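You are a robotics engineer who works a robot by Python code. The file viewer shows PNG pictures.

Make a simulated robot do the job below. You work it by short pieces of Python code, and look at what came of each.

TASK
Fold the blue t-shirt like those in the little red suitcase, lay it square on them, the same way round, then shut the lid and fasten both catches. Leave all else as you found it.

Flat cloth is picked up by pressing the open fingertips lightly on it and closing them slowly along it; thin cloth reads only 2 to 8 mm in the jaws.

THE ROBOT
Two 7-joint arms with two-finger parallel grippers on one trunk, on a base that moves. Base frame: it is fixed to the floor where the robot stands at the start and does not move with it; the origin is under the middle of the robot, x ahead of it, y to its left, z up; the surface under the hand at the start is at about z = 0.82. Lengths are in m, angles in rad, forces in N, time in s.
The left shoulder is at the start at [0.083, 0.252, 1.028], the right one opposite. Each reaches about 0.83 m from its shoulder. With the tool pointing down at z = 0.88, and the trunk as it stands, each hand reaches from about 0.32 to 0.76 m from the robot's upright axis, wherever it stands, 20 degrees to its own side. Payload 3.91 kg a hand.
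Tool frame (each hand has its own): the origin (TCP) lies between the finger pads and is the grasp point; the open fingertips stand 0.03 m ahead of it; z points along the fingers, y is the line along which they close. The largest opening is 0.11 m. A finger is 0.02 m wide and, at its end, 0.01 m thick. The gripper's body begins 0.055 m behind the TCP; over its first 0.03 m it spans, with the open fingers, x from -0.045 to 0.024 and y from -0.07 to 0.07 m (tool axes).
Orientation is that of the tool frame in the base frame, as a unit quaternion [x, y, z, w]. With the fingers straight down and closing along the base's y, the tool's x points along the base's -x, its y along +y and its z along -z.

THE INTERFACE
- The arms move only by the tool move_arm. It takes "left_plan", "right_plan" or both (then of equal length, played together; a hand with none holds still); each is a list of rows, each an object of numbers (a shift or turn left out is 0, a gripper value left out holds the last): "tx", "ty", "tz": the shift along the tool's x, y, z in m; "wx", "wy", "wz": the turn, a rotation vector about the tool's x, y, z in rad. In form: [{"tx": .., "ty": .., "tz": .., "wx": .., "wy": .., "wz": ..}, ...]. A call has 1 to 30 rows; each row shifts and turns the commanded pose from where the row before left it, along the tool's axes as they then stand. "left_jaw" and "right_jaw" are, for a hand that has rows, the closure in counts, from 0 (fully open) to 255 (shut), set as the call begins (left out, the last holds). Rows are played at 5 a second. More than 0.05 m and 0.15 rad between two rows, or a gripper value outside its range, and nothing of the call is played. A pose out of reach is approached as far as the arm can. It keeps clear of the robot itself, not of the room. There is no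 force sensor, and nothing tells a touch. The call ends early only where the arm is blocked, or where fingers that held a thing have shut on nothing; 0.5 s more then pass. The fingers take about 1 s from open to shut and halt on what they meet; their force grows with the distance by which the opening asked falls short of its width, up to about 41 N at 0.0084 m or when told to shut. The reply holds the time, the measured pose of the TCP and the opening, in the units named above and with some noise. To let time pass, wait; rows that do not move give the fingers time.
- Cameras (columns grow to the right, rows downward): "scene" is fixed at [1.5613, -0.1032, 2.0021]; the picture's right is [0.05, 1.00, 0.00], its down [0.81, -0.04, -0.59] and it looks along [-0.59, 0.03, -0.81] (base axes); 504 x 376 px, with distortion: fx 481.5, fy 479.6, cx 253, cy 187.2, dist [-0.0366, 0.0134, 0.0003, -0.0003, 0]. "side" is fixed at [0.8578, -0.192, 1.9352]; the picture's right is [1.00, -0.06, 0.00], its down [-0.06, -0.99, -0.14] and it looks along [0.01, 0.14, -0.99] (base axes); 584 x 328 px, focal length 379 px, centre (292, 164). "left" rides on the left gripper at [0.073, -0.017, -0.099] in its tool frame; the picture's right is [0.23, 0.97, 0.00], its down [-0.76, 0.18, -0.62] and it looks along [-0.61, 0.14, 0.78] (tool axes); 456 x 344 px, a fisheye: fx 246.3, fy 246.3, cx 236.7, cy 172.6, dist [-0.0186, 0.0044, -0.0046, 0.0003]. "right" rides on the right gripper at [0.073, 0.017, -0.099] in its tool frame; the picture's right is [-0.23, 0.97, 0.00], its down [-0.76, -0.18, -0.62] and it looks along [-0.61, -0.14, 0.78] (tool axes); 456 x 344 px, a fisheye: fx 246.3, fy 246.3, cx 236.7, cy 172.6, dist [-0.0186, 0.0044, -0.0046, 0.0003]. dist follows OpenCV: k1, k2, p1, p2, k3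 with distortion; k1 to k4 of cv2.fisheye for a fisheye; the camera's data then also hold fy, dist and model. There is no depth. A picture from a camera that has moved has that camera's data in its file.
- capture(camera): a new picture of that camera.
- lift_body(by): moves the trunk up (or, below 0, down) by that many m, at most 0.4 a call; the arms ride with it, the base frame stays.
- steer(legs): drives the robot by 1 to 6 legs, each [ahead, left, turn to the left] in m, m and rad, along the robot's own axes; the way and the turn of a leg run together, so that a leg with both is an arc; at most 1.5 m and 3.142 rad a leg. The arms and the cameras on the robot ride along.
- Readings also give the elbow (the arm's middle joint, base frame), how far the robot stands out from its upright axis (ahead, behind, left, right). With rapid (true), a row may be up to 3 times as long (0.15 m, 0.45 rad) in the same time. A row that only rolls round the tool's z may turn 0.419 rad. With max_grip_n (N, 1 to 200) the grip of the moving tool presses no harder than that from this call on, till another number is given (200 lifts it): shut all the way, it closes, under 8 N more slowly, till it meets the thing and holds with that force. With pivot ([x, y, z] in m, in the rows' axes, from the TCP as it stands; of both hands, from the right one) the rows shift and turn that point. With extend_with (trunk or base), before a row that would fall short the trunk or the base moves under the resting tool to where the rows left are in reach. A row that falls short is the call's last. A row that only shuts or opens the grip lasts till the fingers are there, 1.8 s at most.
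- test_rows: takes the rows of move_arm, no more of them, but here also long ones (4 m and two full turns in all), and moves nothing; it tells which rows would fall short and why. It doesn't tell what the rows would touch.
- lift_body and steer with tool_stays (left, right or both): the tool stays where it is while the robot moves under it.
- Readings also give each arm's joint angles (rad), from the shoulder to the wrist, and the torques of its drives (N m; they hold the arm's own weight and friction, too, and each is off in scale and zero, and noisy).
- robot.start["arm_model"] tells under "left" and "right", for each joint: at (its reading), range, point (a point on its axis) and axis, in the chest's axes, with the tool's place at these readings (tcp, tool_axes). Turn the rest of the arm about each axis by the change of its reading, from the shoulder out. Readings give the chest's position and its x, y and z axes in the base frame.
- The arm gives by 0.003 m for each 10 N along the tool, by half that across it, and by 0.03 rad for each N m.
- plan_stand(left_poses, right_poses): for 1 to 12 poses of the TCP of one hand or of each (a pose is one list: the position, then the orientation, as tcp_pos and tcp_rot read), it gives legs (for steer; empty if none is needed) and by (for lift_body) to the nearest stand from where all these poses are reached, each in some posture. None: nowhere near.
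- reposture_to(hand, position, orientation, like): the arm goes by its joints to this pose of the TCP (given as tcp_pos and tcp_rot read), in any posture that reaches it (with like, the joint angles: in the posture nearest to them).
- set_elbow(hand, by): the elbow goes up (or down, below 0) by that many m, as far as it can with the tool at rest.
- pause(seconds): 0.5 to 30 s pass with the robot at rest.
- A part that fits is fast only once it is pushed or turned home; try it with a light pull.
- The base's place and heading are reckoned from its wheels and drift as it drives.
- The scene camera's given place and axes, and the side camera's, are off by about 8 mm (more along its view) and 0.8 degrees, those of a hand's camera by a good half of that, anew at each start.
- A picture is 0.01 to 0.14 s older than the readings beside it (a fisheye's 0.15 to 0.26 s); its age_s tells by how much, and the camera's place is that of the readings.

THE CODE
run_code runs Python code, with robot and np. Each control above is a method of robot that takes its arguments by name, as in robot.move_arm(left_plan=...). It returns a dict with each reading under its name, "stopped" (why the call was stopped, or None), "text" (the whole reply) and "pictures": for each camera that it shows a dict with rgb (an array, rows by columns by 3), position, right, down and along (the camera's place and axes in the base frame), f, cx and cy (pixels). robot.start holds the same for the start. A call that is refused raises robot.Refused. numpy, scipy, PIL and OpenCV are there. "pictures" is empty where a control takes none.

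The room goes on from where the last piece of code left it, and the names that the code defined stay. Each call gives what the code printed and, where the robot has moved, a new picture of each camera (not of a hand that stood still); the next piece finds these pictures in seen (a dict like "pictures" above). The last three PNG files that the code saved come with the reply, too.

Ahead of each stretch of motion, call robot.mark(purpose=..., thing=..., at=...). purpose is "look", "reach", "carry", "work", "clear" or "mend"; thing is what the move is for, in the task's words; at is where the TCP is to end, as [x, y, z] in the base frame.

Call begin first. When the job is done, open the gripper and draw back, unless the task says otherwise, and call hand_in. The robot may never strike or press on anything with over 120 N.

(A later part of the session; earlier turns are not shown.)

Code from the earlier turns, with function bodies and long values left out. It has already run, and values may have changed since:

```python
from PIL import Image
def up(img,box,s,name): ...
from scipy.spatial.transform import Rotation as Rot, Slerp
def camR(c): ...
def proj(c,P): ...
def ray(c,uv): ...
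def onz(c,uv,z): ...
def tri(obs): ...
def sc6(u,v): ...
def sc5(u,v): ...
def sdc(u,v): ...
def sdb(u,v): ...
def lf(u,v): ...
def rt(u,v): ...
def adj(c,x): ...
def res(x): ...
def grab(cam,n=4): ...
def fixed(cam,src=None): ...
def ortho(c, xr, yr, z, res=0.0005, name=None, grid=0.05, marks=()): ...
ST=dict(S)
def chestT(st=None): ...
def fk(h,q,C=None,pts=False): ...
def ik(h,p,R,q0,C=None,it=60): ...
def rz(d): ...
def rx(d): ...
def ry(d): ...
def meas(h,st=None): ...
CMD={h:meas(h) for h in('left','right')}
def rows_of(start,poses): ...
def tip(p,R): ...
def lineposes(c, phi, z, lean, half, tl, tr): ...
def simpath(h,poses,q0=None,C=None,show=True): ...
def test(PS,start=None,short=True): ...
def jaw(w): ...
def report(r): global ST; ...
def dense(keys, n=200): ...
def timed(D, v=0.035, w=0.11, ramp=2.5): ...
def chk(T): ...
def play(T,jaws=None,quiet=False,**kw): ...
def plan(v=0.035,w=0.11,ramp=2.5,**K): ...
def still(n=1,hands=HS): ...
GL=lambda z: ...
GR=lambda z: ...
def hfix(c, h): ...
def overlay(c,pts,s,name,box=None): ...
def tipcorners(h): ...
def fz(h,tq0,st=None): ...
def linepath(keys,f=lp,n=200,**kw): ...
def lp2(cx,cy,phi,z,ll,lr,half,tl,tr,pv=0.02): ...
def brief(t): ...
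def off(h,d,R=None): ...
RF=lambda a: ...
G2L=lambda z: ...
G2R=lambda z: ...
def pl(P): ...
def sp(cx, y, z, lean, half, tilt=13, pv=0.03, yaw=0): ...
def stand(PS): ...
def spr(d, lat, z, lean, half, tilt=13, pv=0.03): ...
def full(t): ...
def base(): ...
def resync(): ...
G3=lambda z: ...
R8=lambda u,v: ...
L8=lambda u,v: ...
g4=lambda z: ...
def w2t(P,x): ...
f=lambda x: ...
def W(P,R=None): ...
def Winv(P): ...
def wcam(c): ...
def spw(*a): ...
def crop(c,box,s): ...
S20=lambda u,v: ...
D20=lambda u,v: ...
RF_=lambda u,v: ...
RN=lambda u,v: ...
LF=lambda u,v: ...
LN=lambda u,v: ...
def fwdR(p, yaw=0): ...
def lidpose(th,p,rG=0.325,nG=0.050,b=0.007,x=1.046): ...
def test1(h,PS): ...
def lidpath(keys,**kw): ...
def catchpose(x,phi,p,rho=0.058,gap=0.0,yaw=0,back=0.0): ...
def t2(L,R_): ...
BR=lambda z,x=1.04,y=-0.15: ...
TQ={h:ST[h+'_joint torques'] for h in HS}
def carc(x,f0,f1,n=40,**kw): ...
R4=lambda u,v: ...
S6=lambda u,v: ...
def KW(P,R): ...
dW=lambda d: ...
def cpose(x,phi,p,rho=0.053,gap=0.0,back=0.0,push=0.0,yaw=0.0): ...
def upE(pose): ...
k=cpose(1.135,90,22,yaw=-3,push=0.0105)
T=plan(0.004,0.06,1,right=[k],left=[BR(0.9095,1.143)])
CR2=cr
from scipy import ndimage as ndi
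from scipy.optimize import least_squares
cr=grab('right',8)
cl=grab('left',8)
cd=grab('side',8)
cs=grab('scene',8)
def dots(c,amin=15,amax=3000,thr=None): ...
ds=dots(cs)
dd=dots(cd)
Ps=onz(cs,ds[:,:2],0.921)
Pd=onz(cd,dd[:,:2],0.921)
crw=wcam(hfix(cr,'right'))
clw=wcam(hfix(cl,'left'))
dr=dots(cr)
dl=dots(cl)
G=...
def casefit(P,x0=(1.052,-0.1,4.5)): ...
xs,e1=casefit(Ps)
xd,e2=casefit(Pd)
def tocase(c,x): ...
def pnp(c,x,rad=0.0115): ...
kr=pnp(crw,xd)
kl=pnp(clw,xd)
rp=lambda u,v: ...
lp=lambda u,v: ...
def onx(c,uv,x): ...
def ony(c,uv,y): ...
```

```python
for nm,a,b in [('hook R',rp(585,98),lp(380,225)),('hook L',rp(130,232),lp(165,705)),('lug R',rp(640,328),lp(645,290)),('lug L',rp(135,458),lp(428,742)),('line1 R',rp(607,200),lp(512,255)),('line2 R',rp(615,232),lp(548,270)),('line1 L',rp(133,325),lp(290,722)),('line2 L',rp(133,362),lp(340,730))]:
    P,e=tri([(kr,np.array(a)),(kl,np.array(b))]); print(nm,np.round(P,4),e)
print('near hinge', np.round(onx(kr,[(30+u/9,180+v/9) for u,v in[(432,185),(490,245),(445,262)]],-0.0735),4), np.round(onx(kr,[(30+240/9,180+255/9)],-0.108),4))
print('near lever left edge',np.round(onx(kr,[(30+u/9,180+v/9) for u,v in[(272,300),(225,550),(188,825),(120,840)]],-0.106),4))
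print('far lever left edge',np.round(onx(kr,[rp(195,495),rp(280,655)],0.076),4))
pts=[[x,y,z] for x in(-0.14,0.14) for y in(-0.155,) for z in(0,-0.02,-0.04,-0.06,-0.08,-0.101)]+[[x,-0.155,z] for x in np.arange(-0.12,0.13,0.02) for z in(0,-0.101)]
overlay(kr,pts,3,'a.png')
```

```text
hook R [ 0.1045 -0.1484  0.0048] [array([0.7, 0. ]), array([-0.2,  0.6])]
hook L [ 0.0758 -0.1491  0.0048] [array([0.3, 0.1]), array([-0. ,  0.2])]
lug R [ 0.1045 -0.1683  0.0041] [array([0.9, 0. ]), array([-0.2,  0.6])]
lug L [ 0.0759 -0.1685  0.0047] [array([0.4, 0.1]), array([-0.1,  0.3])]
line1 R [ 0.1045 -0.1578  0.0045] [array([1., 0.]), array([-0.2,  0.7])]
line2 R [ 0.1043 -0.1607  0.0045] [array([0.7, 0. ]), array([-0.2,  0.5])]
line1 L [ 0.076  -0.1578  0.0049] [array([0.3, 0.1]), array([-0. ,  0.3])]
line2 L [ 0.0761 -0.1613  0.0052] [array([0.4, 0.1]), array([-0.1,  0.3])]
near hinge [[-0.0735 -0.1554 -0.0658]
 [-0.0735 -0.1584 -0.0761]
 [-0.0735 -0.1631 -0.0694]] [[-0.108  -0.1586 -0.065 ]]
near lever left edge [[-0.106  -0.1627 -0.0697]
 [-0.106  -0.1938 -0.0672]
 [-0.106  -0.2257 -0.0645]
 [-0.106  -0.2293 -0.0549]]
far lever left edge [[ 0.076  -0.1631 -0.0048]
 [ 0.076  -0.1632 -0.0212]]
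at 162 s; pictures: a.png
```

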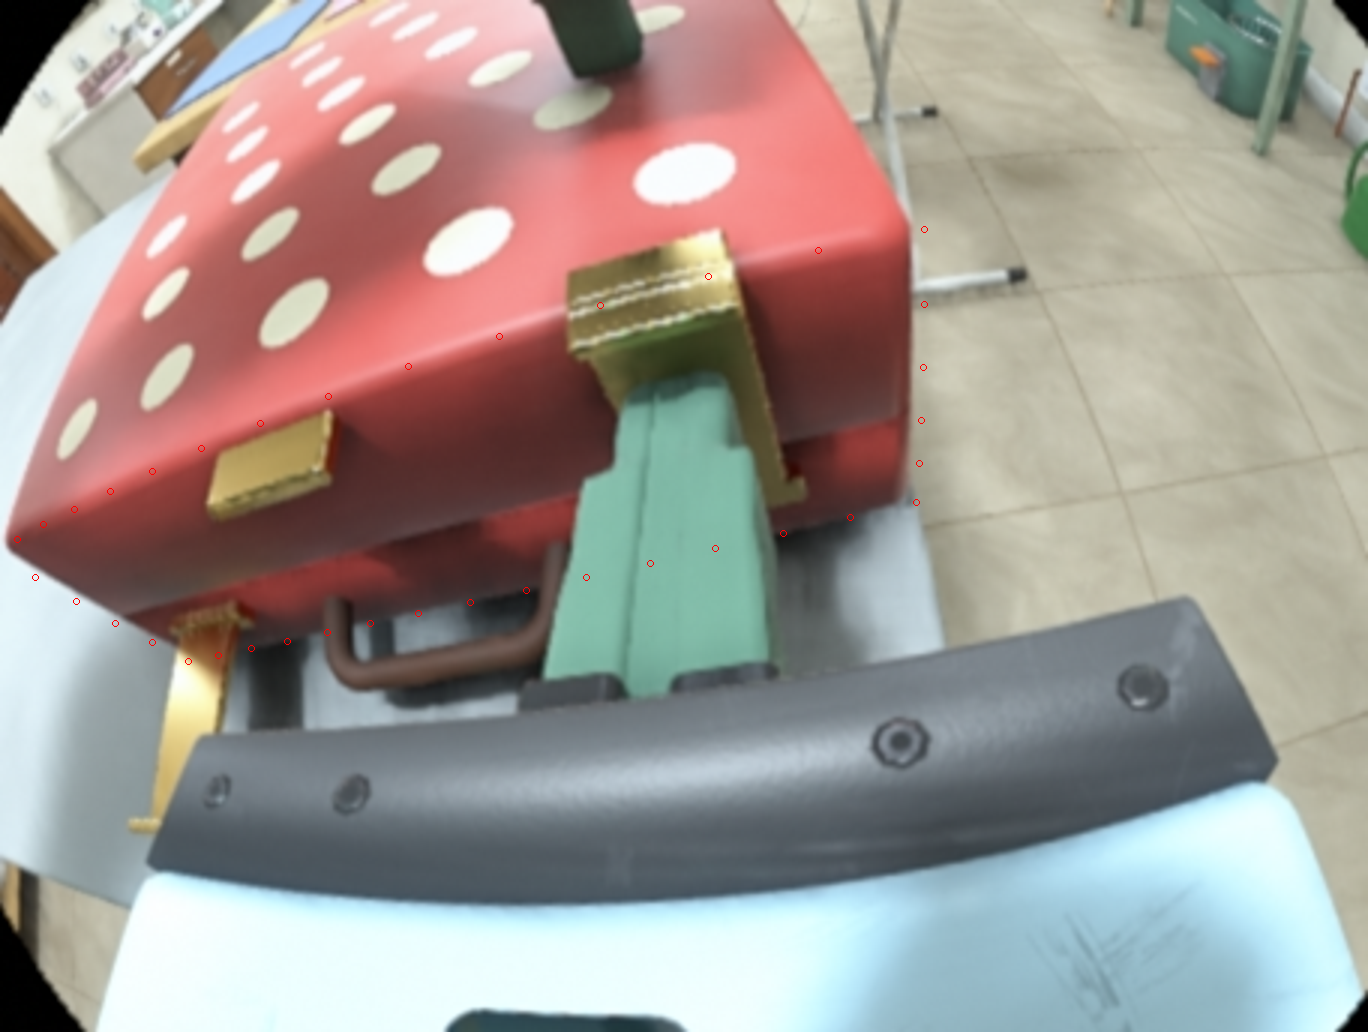

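```python
CF=np.array([1.053,-0.1002,4.54])
def CW(P,R): return W(rz(CF[2])@np.array(P,float)+np.r_[CF[:2],0.921],rz(CF[2])@R)
def Cinv(P): return rz(-CF[2])@(Winv(P)-np.r_[CF[:2],0.921])
def FP(E,p,yaw=0):
    R=fwdR(p,yaw); return CW(np.array(E,float)-0.01*R[:,0]-0.03*R[:,2],R)
def upC(pose): return Cinv(pose[0]+0.01*pose[1][:,0]+0.03*pose[1][:,2])
print('told edge',upC(meas('right')),'seen edge',ony(kr,[rp(470,543)],-0.162))
HY,HZ=-0.159,-0.071
def LE(u,phi,p,rho,gap=0.0):
    f=np.radians(phi); er=np.array([0,-np.cos(f),np.sin(f)]); eo=np.array([0,-np.sin(f),-np.cos(f)])
    o=gap+max(0.002,0.009-((0.076 if phi<p else 0.072)-rho)*np.tan(np.radians(phi-p)))
    return np.array([u,HY,HZ])+rho*er+o*eo
for p,yw in[(36,0),(30,0),(24,0),(30,10),(24,10),(20,15),(36,10)]:
    Rk=[FP([0.088,-0.185,-0.012],22,-3),FP([0.03,-0.235,-0.03],(22+p)/2,yw/2),FP([-0.06,-0.258,-0.066],p,yw),FP([-0.09,-0.252,-0.0785],p,yw),FP([-0.09,-0.228,-0.0795],p,yw)]
    Rk+=[FP(LE(-0.09,ph,p,rho),p,yw) for ph,rho in[(15,0.066),(30,0.062),(50,0.058),(70,0.056),(90,0.056)]]
    Lk=[BR(0.93,1.143),BR(0.94,1.08),BR(0.94,1.0),BR(0.93,0.968)]+[BR(0.914,0.968)]*6
    print(p,yw,t2(Lk,Rk))
```

```text
told edge [ 0.0853 -0.1636 -0.0149] seen edge [[ 0.0901 -0.162  -0.0166]]
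36 0 everyevery row is in reach
30 0 everyevery row is in reach
24 0 everyevery row is in reach
30 10 everyevery row is in reach
24 10 everyevery row is in reach
20 15 everyevery row is in reach
36 10 everyevery row is in reach
at 162 s; pictures: scene, side
```

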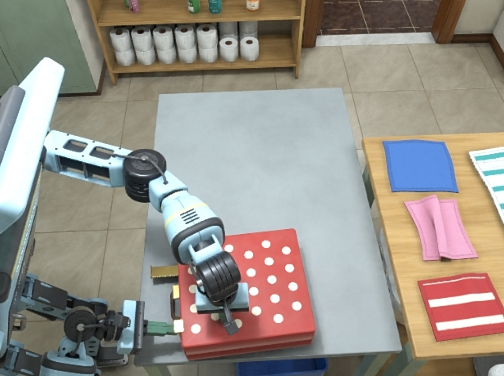

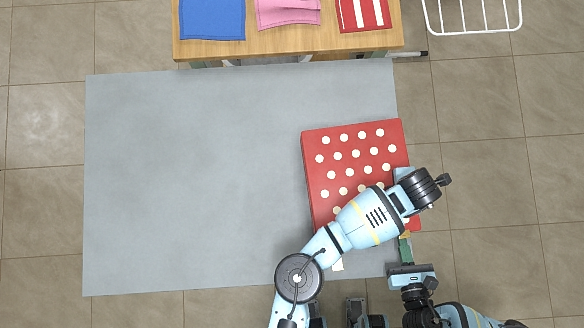

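```python
p,yw=25,-1
Rk=[FP([0.087,-0.175,-0.0145],22,-3),FP([0.055,-0.218,-0.022],22,-3),FP([-0.02,-0.255,-0.048],24,-2),FP([-0.075,-0.258,-0.070],p,yw),FP([-0.092,-0.250,-0.0755],p,yw)]
Lk=[BR(0.921,1.143),BR(0.940,1.115),BR(0.943,1.04,-0.153),BR(0.938,0.975,-0.155),BR(0.9165,0.967,-0.155)]
T=plan(0.035,0.08,2.5,left=Lk,right=Rk); s=chk(T); print(len(T['left']),full(s)); print([np.round(upC(k),3).tolist() for k in T['right']])
if 'fall short' not in s:
    robot.mark(purpose='reach',thing='left catch of the suitcase',at=list(map(float,Rk[-1][0])))
    r=play(T)
    print(upC(meas('right')))
    cr=grab('right',6); cd=grab('side'); cs=grab('scene',6)
    Image.fromarray(cr['rgb']).resize((1368,1032),Image.BICUBIC).save('a.png')
    ortho(cd,(0.85,1.28),(-0.40,0.12),0.921,0.0005,'b.png')
    Image.fromarray(crop(cs,(120,210,340,376),5)).save('c.png')
```

```text
10 everyevery row is in reach
[[0.088, -0.161, -0.015], [0.085, -0.181, -0.015], [0.065, -0.208, -0.019], [0.04, -0.229, -0.027], [0.012, -0.245, -0.036], [-0.019, -0.255, -0.048], [-0.046, -0.258, -0.059], [-0.075, -0.258, -0.07], [-0.091, -0.253, -0.075], [-0.092, -0.25, -0.076]]
left tip [ 0.9619 -0.1319  0.9225] err [0.0011 0.     0.006 ] [-0.001  0.    -0.003] open 0.0 tq [10.87, 0.43, 4.96, -0.47, -0.19, -0.35, -0.09]
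right tip [ 0.9844 -0.3359  0.8361] err [-0.0004  0.001  -0.0003] [ 0.    -0.003 -0.001] open 0.0 tq [2.53, -8.78, 0.91, 7.61, -0.83, 0.48, -0.1]
t 164.2 chest [1.0535, -0.6268, 1.1764]
[-0.0922 -0.249  -0.0758]
at 164 s; pictures: scene, right, left, side, a.png, b.png, c.png
```

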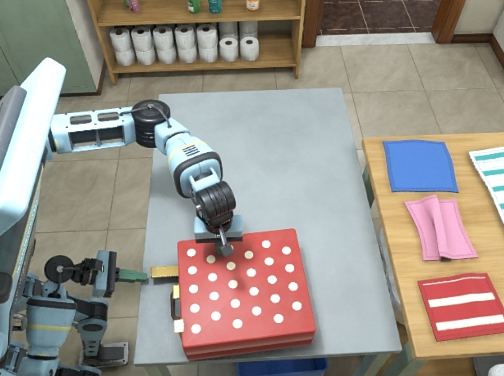

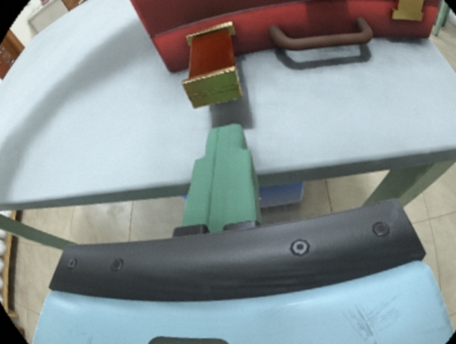

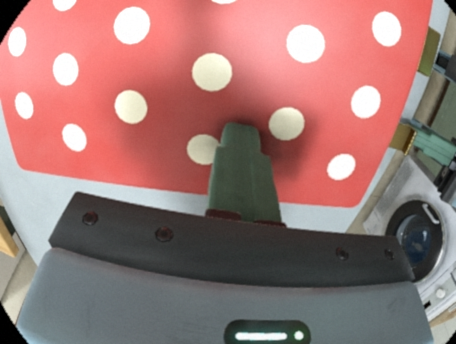

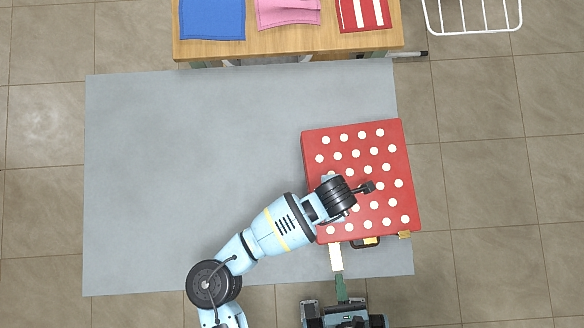

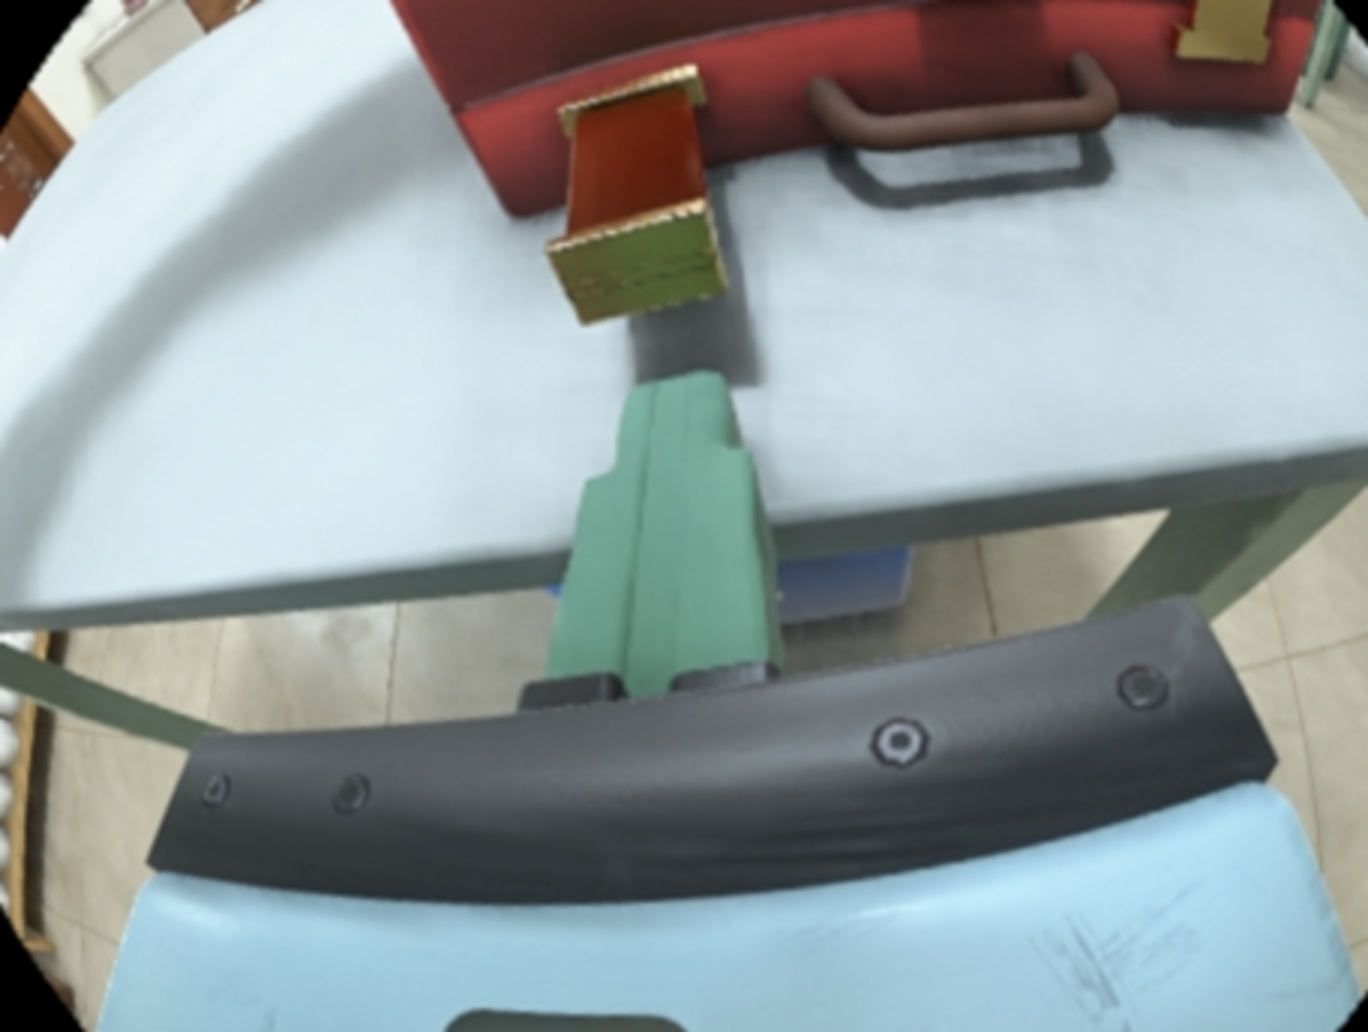

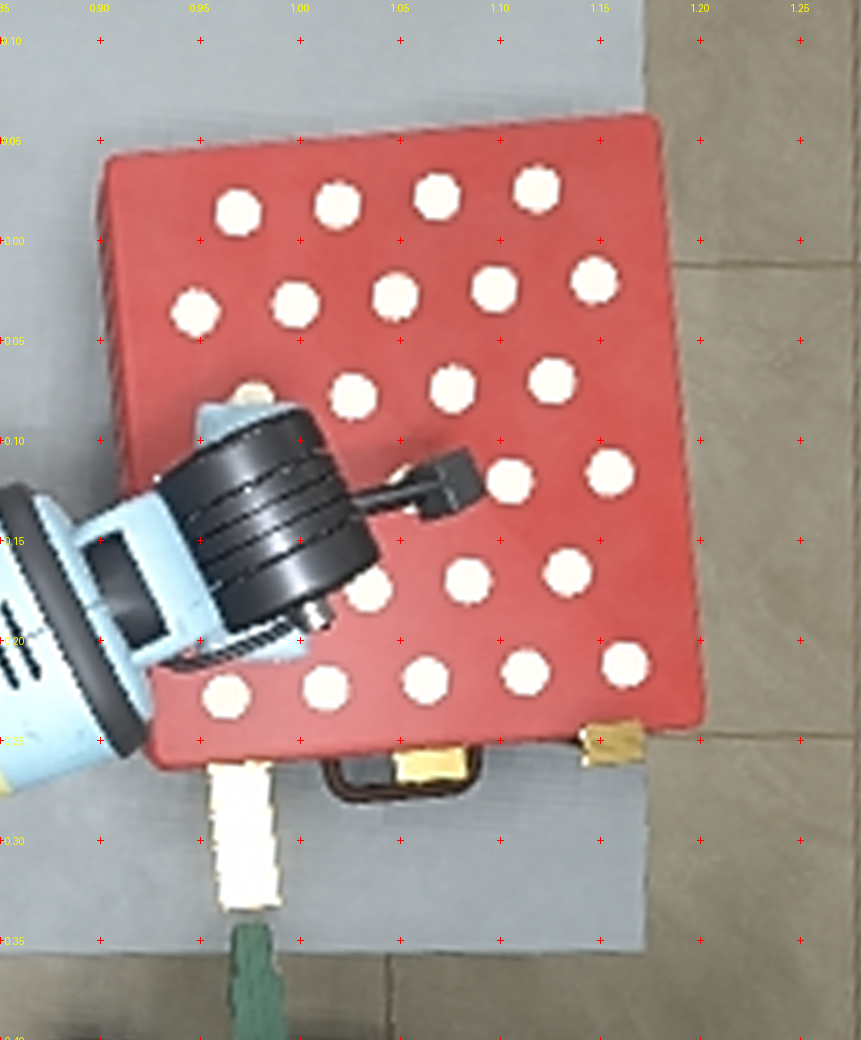

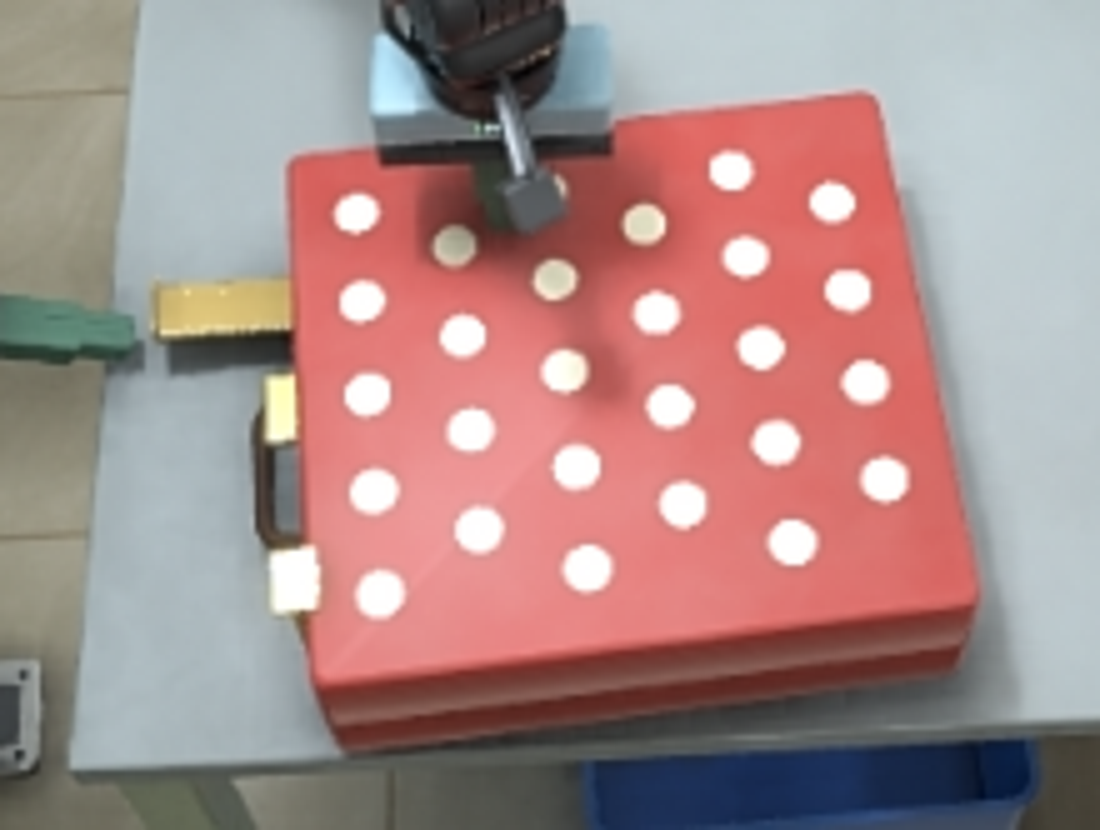

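```python
c0=tocase(wcam(hfix(cr,'right')),xd)
def camq(c0,q):
    d=dict(c0); M=Rot.from_rotvec(q[3:6]).as_matrix(); d['position']=c0['position']+q[:3]
    for k in('right','down','along'): d[k]=M@c0[k]
    return d
def plate(u,phi):
    f=np.radians(phi); er=np.array([0,-np.cos(f),np.sin(f)]); eo=np.array([0,-np.sin(f),-np.cos(f)]); H=np.array([u,HY,HZ])+0.0757*er
    return [H-0.0107*eo+[-0.0147,0,0],H-0.0107*eo+[0.0147,0,0],H+0.009*eo+[-0.0147,0,0],H+0.009*eo+[0.0147,0,0]]
uv=np.array([(548,247),(708,205),(583,322),(727,288),(560,108),(697,67),(515,217),(1287,114),(1178,57),(1268,60)])/3
fix=[(-0.108,-0.157,-0.065),(-0.072,-0.157,-0.065),(-0.138,-0.153,-0.101),(0.138,-0.153,-0.101),(0.072,-0.158,-0.077),(0.108,-0.158,-0.077)]
f=lambda q: np.r_[(proj(camq(c0,q),plate(-0.09,q[6])+fix)-uv).ravel(),(q[3:6]-[-0.0018,-0.0011,0.004])/0.006]
s=least_squares(f,[0.006,0.004,-0.003,0,0,0,5],loss='soft_l1'); print(np.round(s.x,4),np.round(s.fun,1))
k2=camq(c0,s.x); print(np.round(plate(-0.09,s.x[6]),4))
# fingertip edge in the camera's own axes, from the earlier fit
Eold=np.array([0.0885,-0.1625,-0.0162]); e_cam=(Eold-kr['position'])@camR(kr)
print('edge now',k2['position']+camR(k2)@e_cam,'told',upC(meas('right')))
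```

```text
[ 0.0062  0.0032 -0.0042 -0.0022  0.0006  0.0055  6.4389] [-0.4 -0.1 -0.3 -0.1 -0.1  0.5  0.9 -0.   1.6 -1.8  0.2  0.  -0.9  0.5  2.1 -0.6 -0.7  0.1 -2.9  0.7 -0.1  0.3  0.3]
[[-0.1047 -0.233  -0.0519]
 [-0.0753 -0.233  -0.0519]
 [-0.1047 -0.2352 -0.0715]
 [-0.0753 -0.2352 -0.0715]]
edge now [-0.0894 -0.2487 -0.0782] told [-0.0922 -0.249  -0.0758]
at 164 s; pictures: none, as the robot has not moved
```

```python
off=np.array([-0.003,0,0.0022]); p,yw=25,-1
Es=[np.array([-0.09,-0.232,-0.078])]+[LE(-0.09,ph,p,rho) for ph,rho in[(14,0.063),(30,0.060),(50,0.057),(68,0.056),(80,0.056)]]
Rk=[FP(E+off,p,yw) for E in Es]
kend=FP(np.array([-0.09,-0.1565,-0.015])+off,p,yw)
Lk=[BR(z,0.967,-0.155) for z in(0.916,0.9155,0.915,0.914,0.913,0.912)]
T=plan(0.016,0.08,1.5,left=Lk,right=Rk)
a=T['right'][-1][0]; T['right']+=[(a+(kend[0]-a)*t,kend[1]) for t in(0.33,0.62,0.85,1.0)]; T['left']+=[BR(0.9115,0.967,-0.155)]*4
s=chk(T); print(len(T['left']),full(s)); print([np.round(upC(k),3).tolist() for k in T['right']])
if 'fall short' not in s:
    robot.mark(purpose='work',thing='left catch of the suitcase',at=list(map(float,kend[0])))
    r=play(T)
    print(upC(CMD['right']),upC(meas('right')))
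    cr=grab('right',6); cd=grab('side',6); cs=grab('scene',6); cl=grab('left',6)
    Image.fromarray(cr['rgb']).resize((1368,1032),Image.BICUBIC).save('a.png')
    Image.fromarray(cl['rgb']).resize((1368,1032),Image.BICUBIC).save('b.png')
    Image.fromarray(crop(cs,(120,210,340,376),5)).save('c.png')
```

```text
13 everyevery row is in reach
[[-0.092, -0.245, -0.076], [-0.093, -0.231, -0.076], [-0.093, -0.223, -0.064], [-0.093, -0.218, -0.051], [-0.093, -0.21, -0.039], [-0.093, -0.2, -0.029], [-0.093, -0.188, -0.021], [-0.093, -0.175, -0.015], [-0.093, -0.171, -0.014], [-0.093, -0.166, -0.014], [-0.093, -0.162, -0.013], [-0.093, -0.159, -0.013], [-0.093, -0.157, -0.013]]
left tip [ 0.9617 -0.1293  0.9227] err [0.0009 0.0021 0.0112] [ 0.013  0.001 -0.002] open 0.0 tq [6.49, 0.1, 1.59, 1.45, 0.71, 0.14, 0.01]
right tip [ 0.9712 -0.2497  0.8993] err [-0.0009 -0.0054  0.0003] [-0.003 -0.005  0.002] open 0.0 tq [9.97, -9.23, 5.6, 6.04, -1.75, 1.48, -0.06]
t 167.2 chest [1.0536, -0.628, 1.1764]
[-0.093  -0.1565 -0.0128] [-0.0946 -0.1618 -0.0126]
at 167 s; pictures: scene, right, side, a.png, b.png, c.png
```

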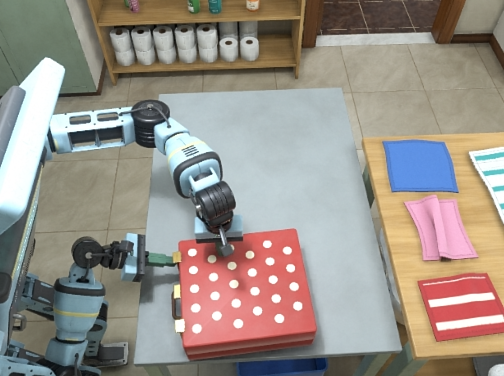

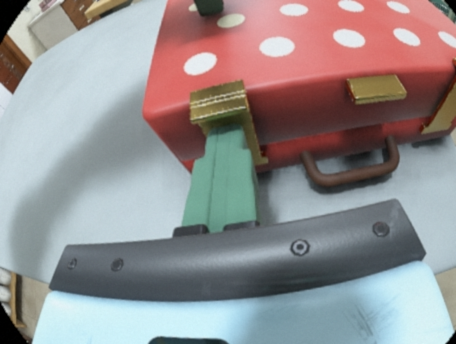

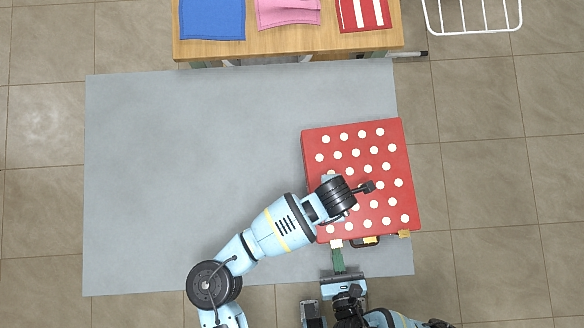

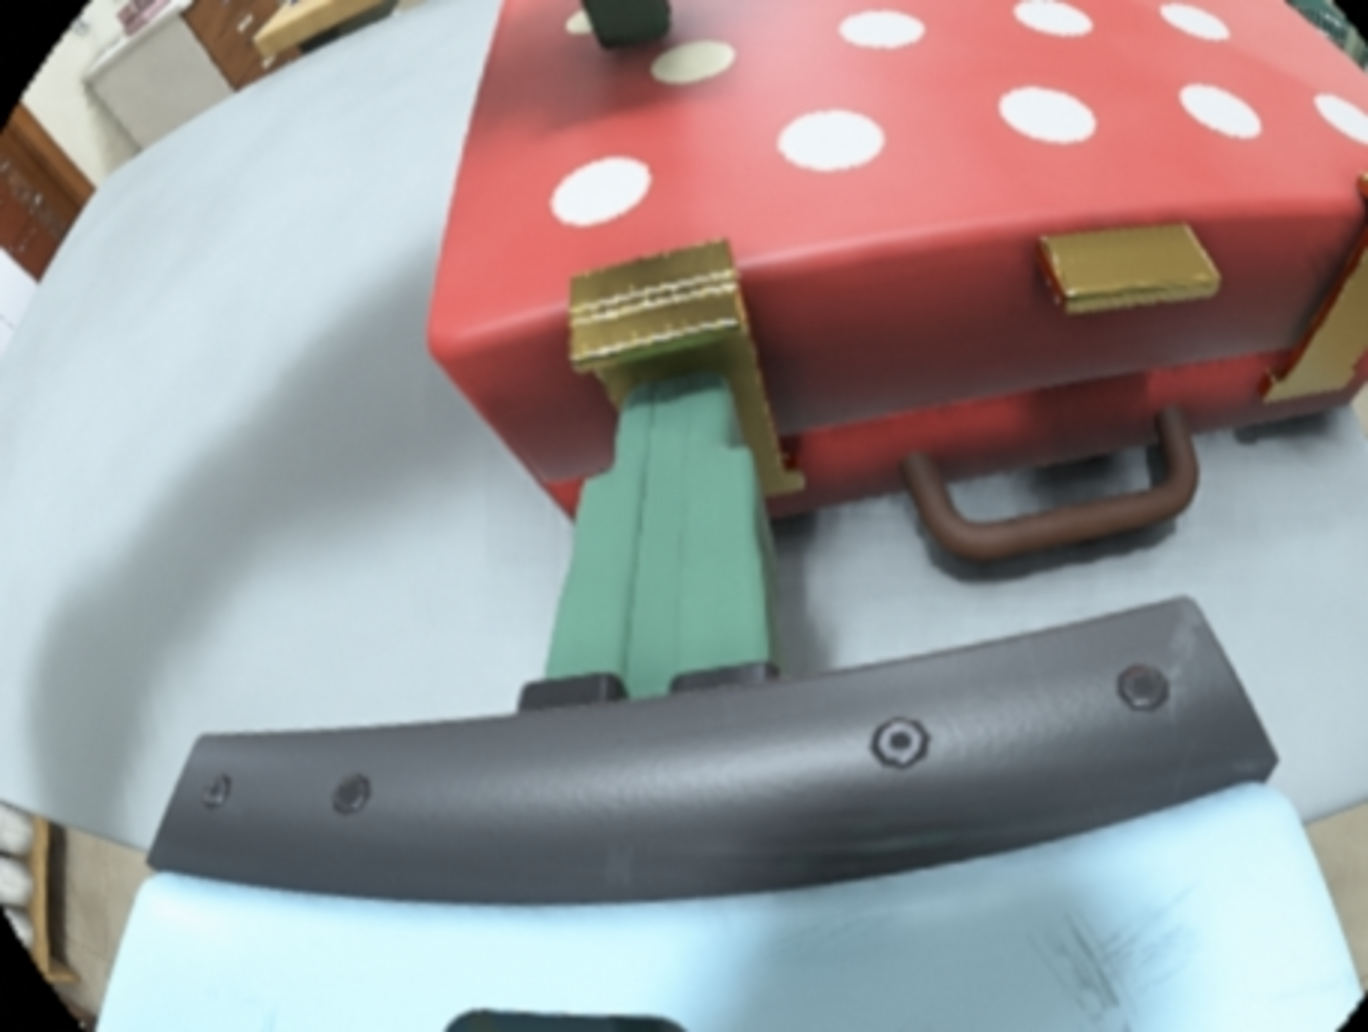

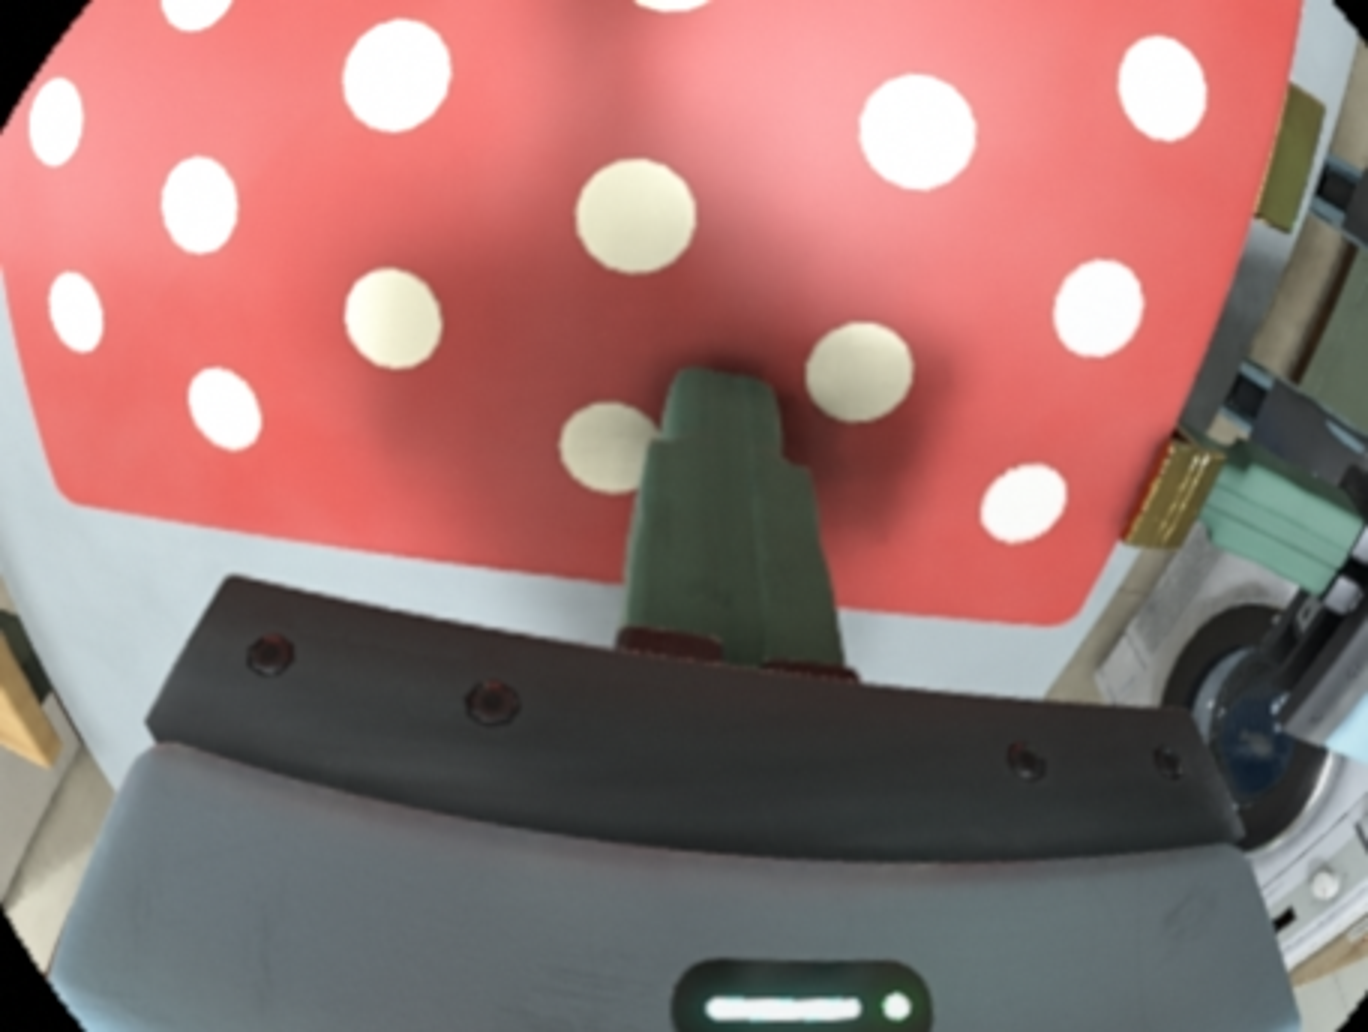

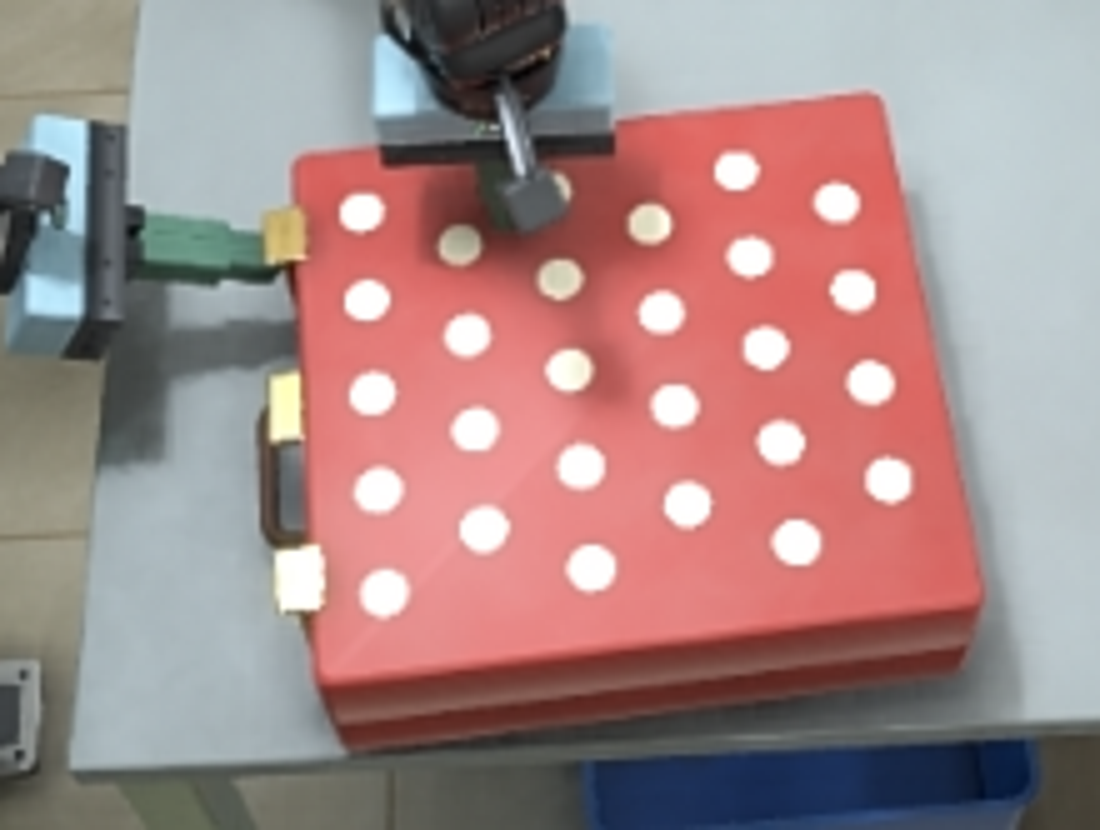

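```python
cr=grab('right',8); cl=grab('left',8); cd=grab('side',8); cs=grab('scene',8)
xs,e1=casefit(onz(cs,dots(cs)[:,:2],0.921)); xd2,e2=casefit(onz(cd,dots(cd)[:,:2],0.921)); print(xs,xd2)
kr2=pnp(wcam(hfix(cr,'right')),xd2); kl2=pnp(wcam(hfix(cl,'left')),xd2)
Image.fromarray(crop(cr,(175,65,285,180),9)).save('a.png')
Image.fromarray(crop(cl,(360,125,430,195),14)).save('b.png')
ks=tocase(cs,xs); kd=tocase(cd,xd2)
ortho(ks,(-0.15,0.15),(-0.20,-0.10),0.0047,0.0002,'c.png',grid=0.01)
```

```text
[ 1.0517 -0.0981  4.4509] [ 1.053  -0.0979  4.3274]
pnp 7 [ 0.0058  0.0028 -0.0044  0.001  -0.0001  0.0024] rms 0.47
pnp 14 [-0.0003  0.0027 -0.0015 -0.0024 -0.0008 -0.0018] rms 3.8
at 167 s; pictures: a.png, b.png, c.png
```

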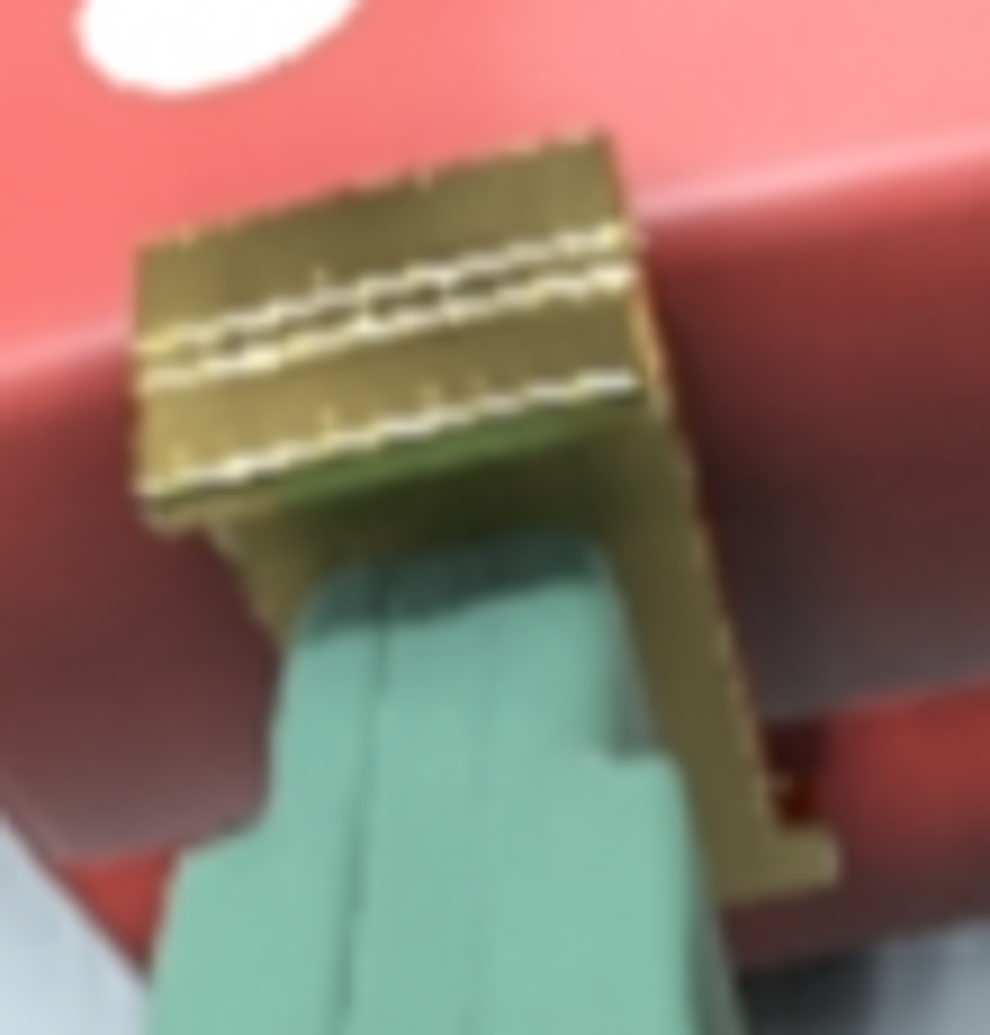

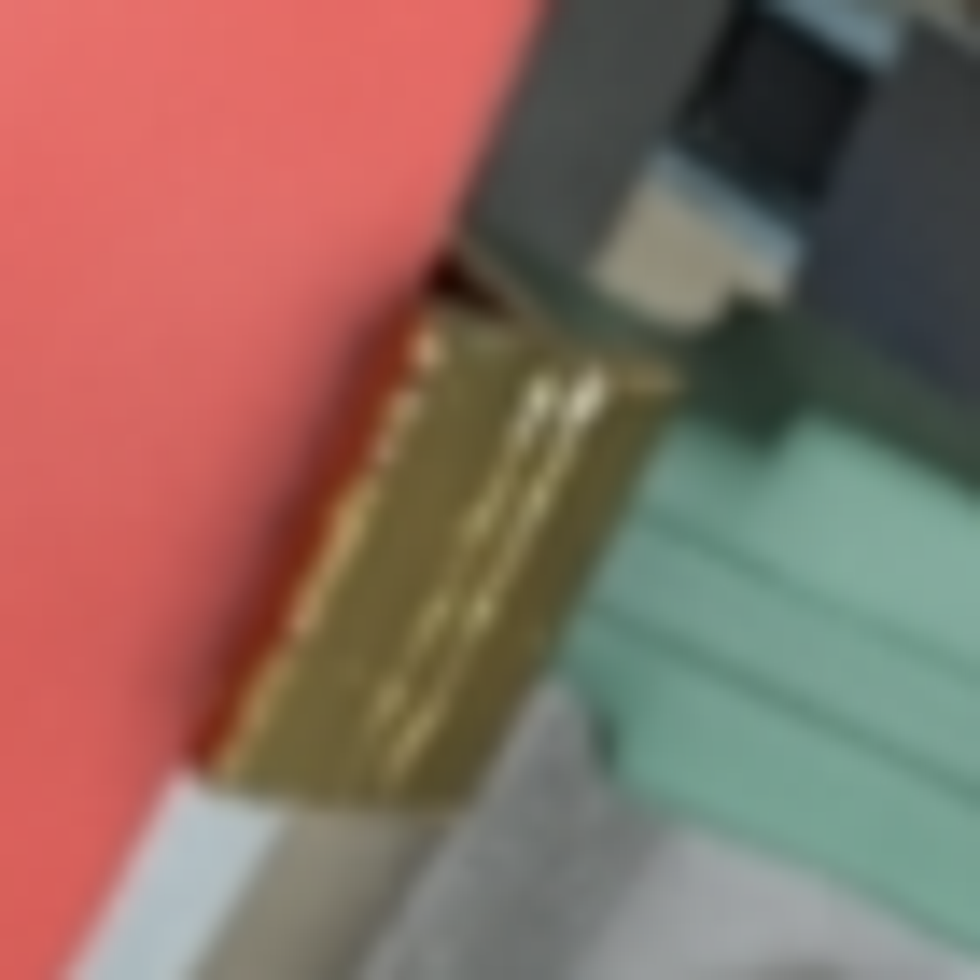

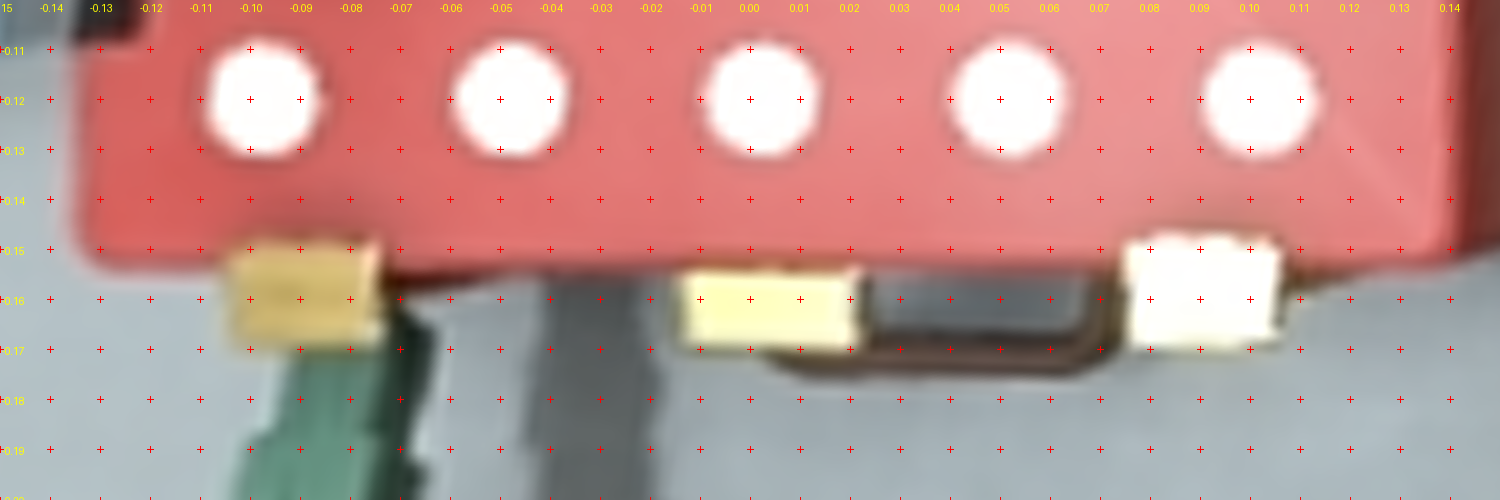

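```python
for nm,a,b in [('hook R',rp(605,132),lp(432,325)),('hook L',rp(138,247),lp(215,785)),('lug R',rp(640,378),lp(683,378)),('lug L',rp(138,490),lp(465,810)),('line1 R',rp(628,232),lp(555,355)),('line2 R',rp(633,272),lp(597,365)),('line1 L',rp(138,345),lp(343,800)),('line2 L',rp(138,385),lp(385,805))]:
    P,e=tri([(kr2,np.array(a)),(kl2,np.array(b))]); print(nm,np.round(P,4),e)
ortho(kr2,(-0.13,-0.05),(-0.185,-0.105),0.0047,0.0001,'a.png',grid=0.01)
A=np.array(Image.open('a.png'))
ortho(dict(kr,rgb=CR2['rgb']),(0.05,0.13),(-0.185,-0.105),0.0047,0.0001,'a.png',grid=0.01)
B=np.array(Image.open('a.png')); Image.fromarray(np.hstack([A[:800,:800],B[:800,:800]])).save('a.png')
```

```text
hook R [-0.0752 -0.1508  0.0045] [array([0.3, 0.1]), array([-0.1,  0.3])]
hook L [-0.1041 -0.1511  0.0047] [array([0.3, 0.1]), array([-0. ,  0.3])]
lug R [-0.0755 -0.1705  0.0039] [array([1.2, 0.1]), array([-0.3,  0.8])]
lug L [-0.1039 -0.1705  0.0044] [array([0.7, 0.2]), array([-0.1,  0.5])]
line1 R [-0.0751 -0.1598  0.0047] [array([0.2, 0.1]), array([-0. ,  0.2])]
line2 R [-0.0752 -0.163   0.0047] [array([0.3, 0.1]), array([-0.1,  0.3])]
line1 L [-0.1037 -0.1602  0.0053] [array([0.5, 0.1]), array([-0.1,  0.4])]
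line2 L [-0.1037 -0.1634  0.0053] [array([0.6, 0.1]), array([-0.1,  0.4])]
at 167 s; pictures: a.png
```

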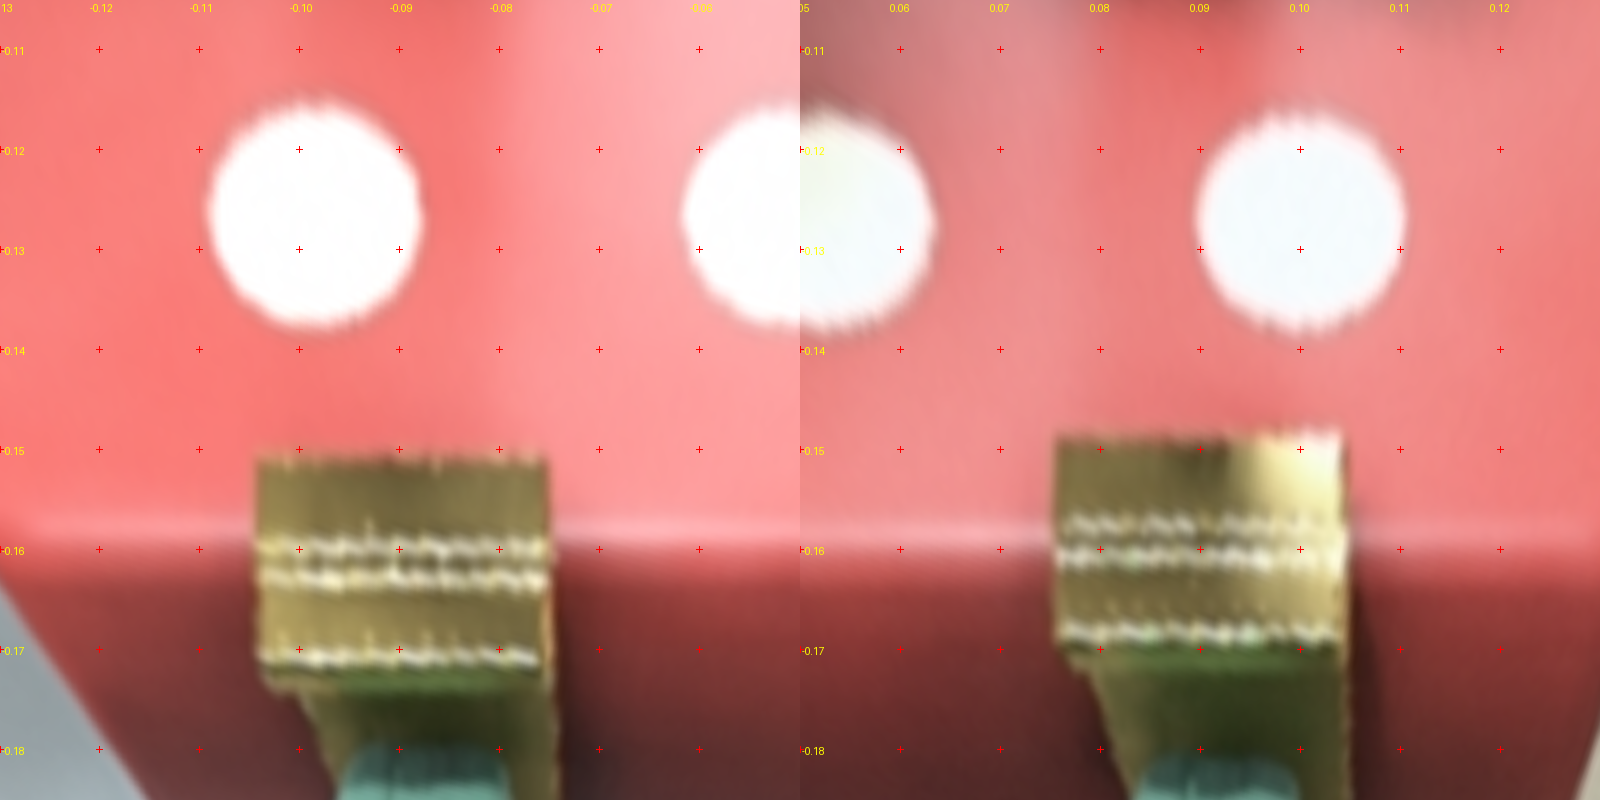

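```python
TQ['right']=ST['right_joint torques']
k=FP(np.array([-0.09,-0.1505,-0.015])+off,25,-1)
T=plan(0.004,0.06,1,right=[k],left=[BR(0.9095,0.967,-0.156)]); print(len(T['right']))
robot.mark(purpose='work',thing='left catch of the suitcase',at=list(map(float,k[0])))
r=play(T); print(upC(CMD['right']),upC(meas('right')),fz('right',TQ['right']))
cr=grab('right',8); cd=grab('side',8); cs=grab('scene',8)
xs,e1=casefit(onz(cs,dots(cs)[:,:2],0.921)); xd2,e2=casefit(onz(cd,dots(cd)[:,:2],0.921)); print(xs,xd2)
kr3=pnp(wcam(hfix(cr,'right')),xd2)
ortho(kr3,(-0.13,-0.05),(-0.185,-0.105),0.0047,0.0001,'a.png',grid=0.01)
A2=np.array(Image.open('a.png')); Image.fromarray(np.hstack([A2[:800,:800],B[:800,:800]])).save('a.png')
ortho(tocase(cs,xs),(-0.15,0.15),(-0.20,-0.10),0.0047,0.0002,'c.png',grid=0.01)
```

```text
3
left tip [ 0.9615 -0.1281  0.9225] err [0.0006 0.004  0.0129] [ 0.023 -0.001 -0.004] open 0.0 tq [4.63, -0.95, -0.32, 3.14, 1.84, 1.18, 0.14]
right tip [ 0.9701 -0.2478  0.8992] err [-0.001  -0.0094  0.0003] [-0.009 -0.005  0.006] open 0.0 tq [12.57, -8.66, 8.15, 5.64, -2.41, 1.84, -0.15]
t 168.0 chest [1.0539, -0.6283, 1.1765]
[-0.093  -0.1505 -0.0128] [-0.0954 -0.1597 -0.0128] [ 0.2377 -8.5624 -0.51  ]
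[ 1.0516 -0.0967  4.3884] [ 1.0529 -0.0966  4.2718]
pnp 8 [ 0.0057  0.0039 -0.0048 -0.0005 -0.0021  0.0004] rms 0.68
at 168 s; pictures: scene, side, a.png, c.png
```

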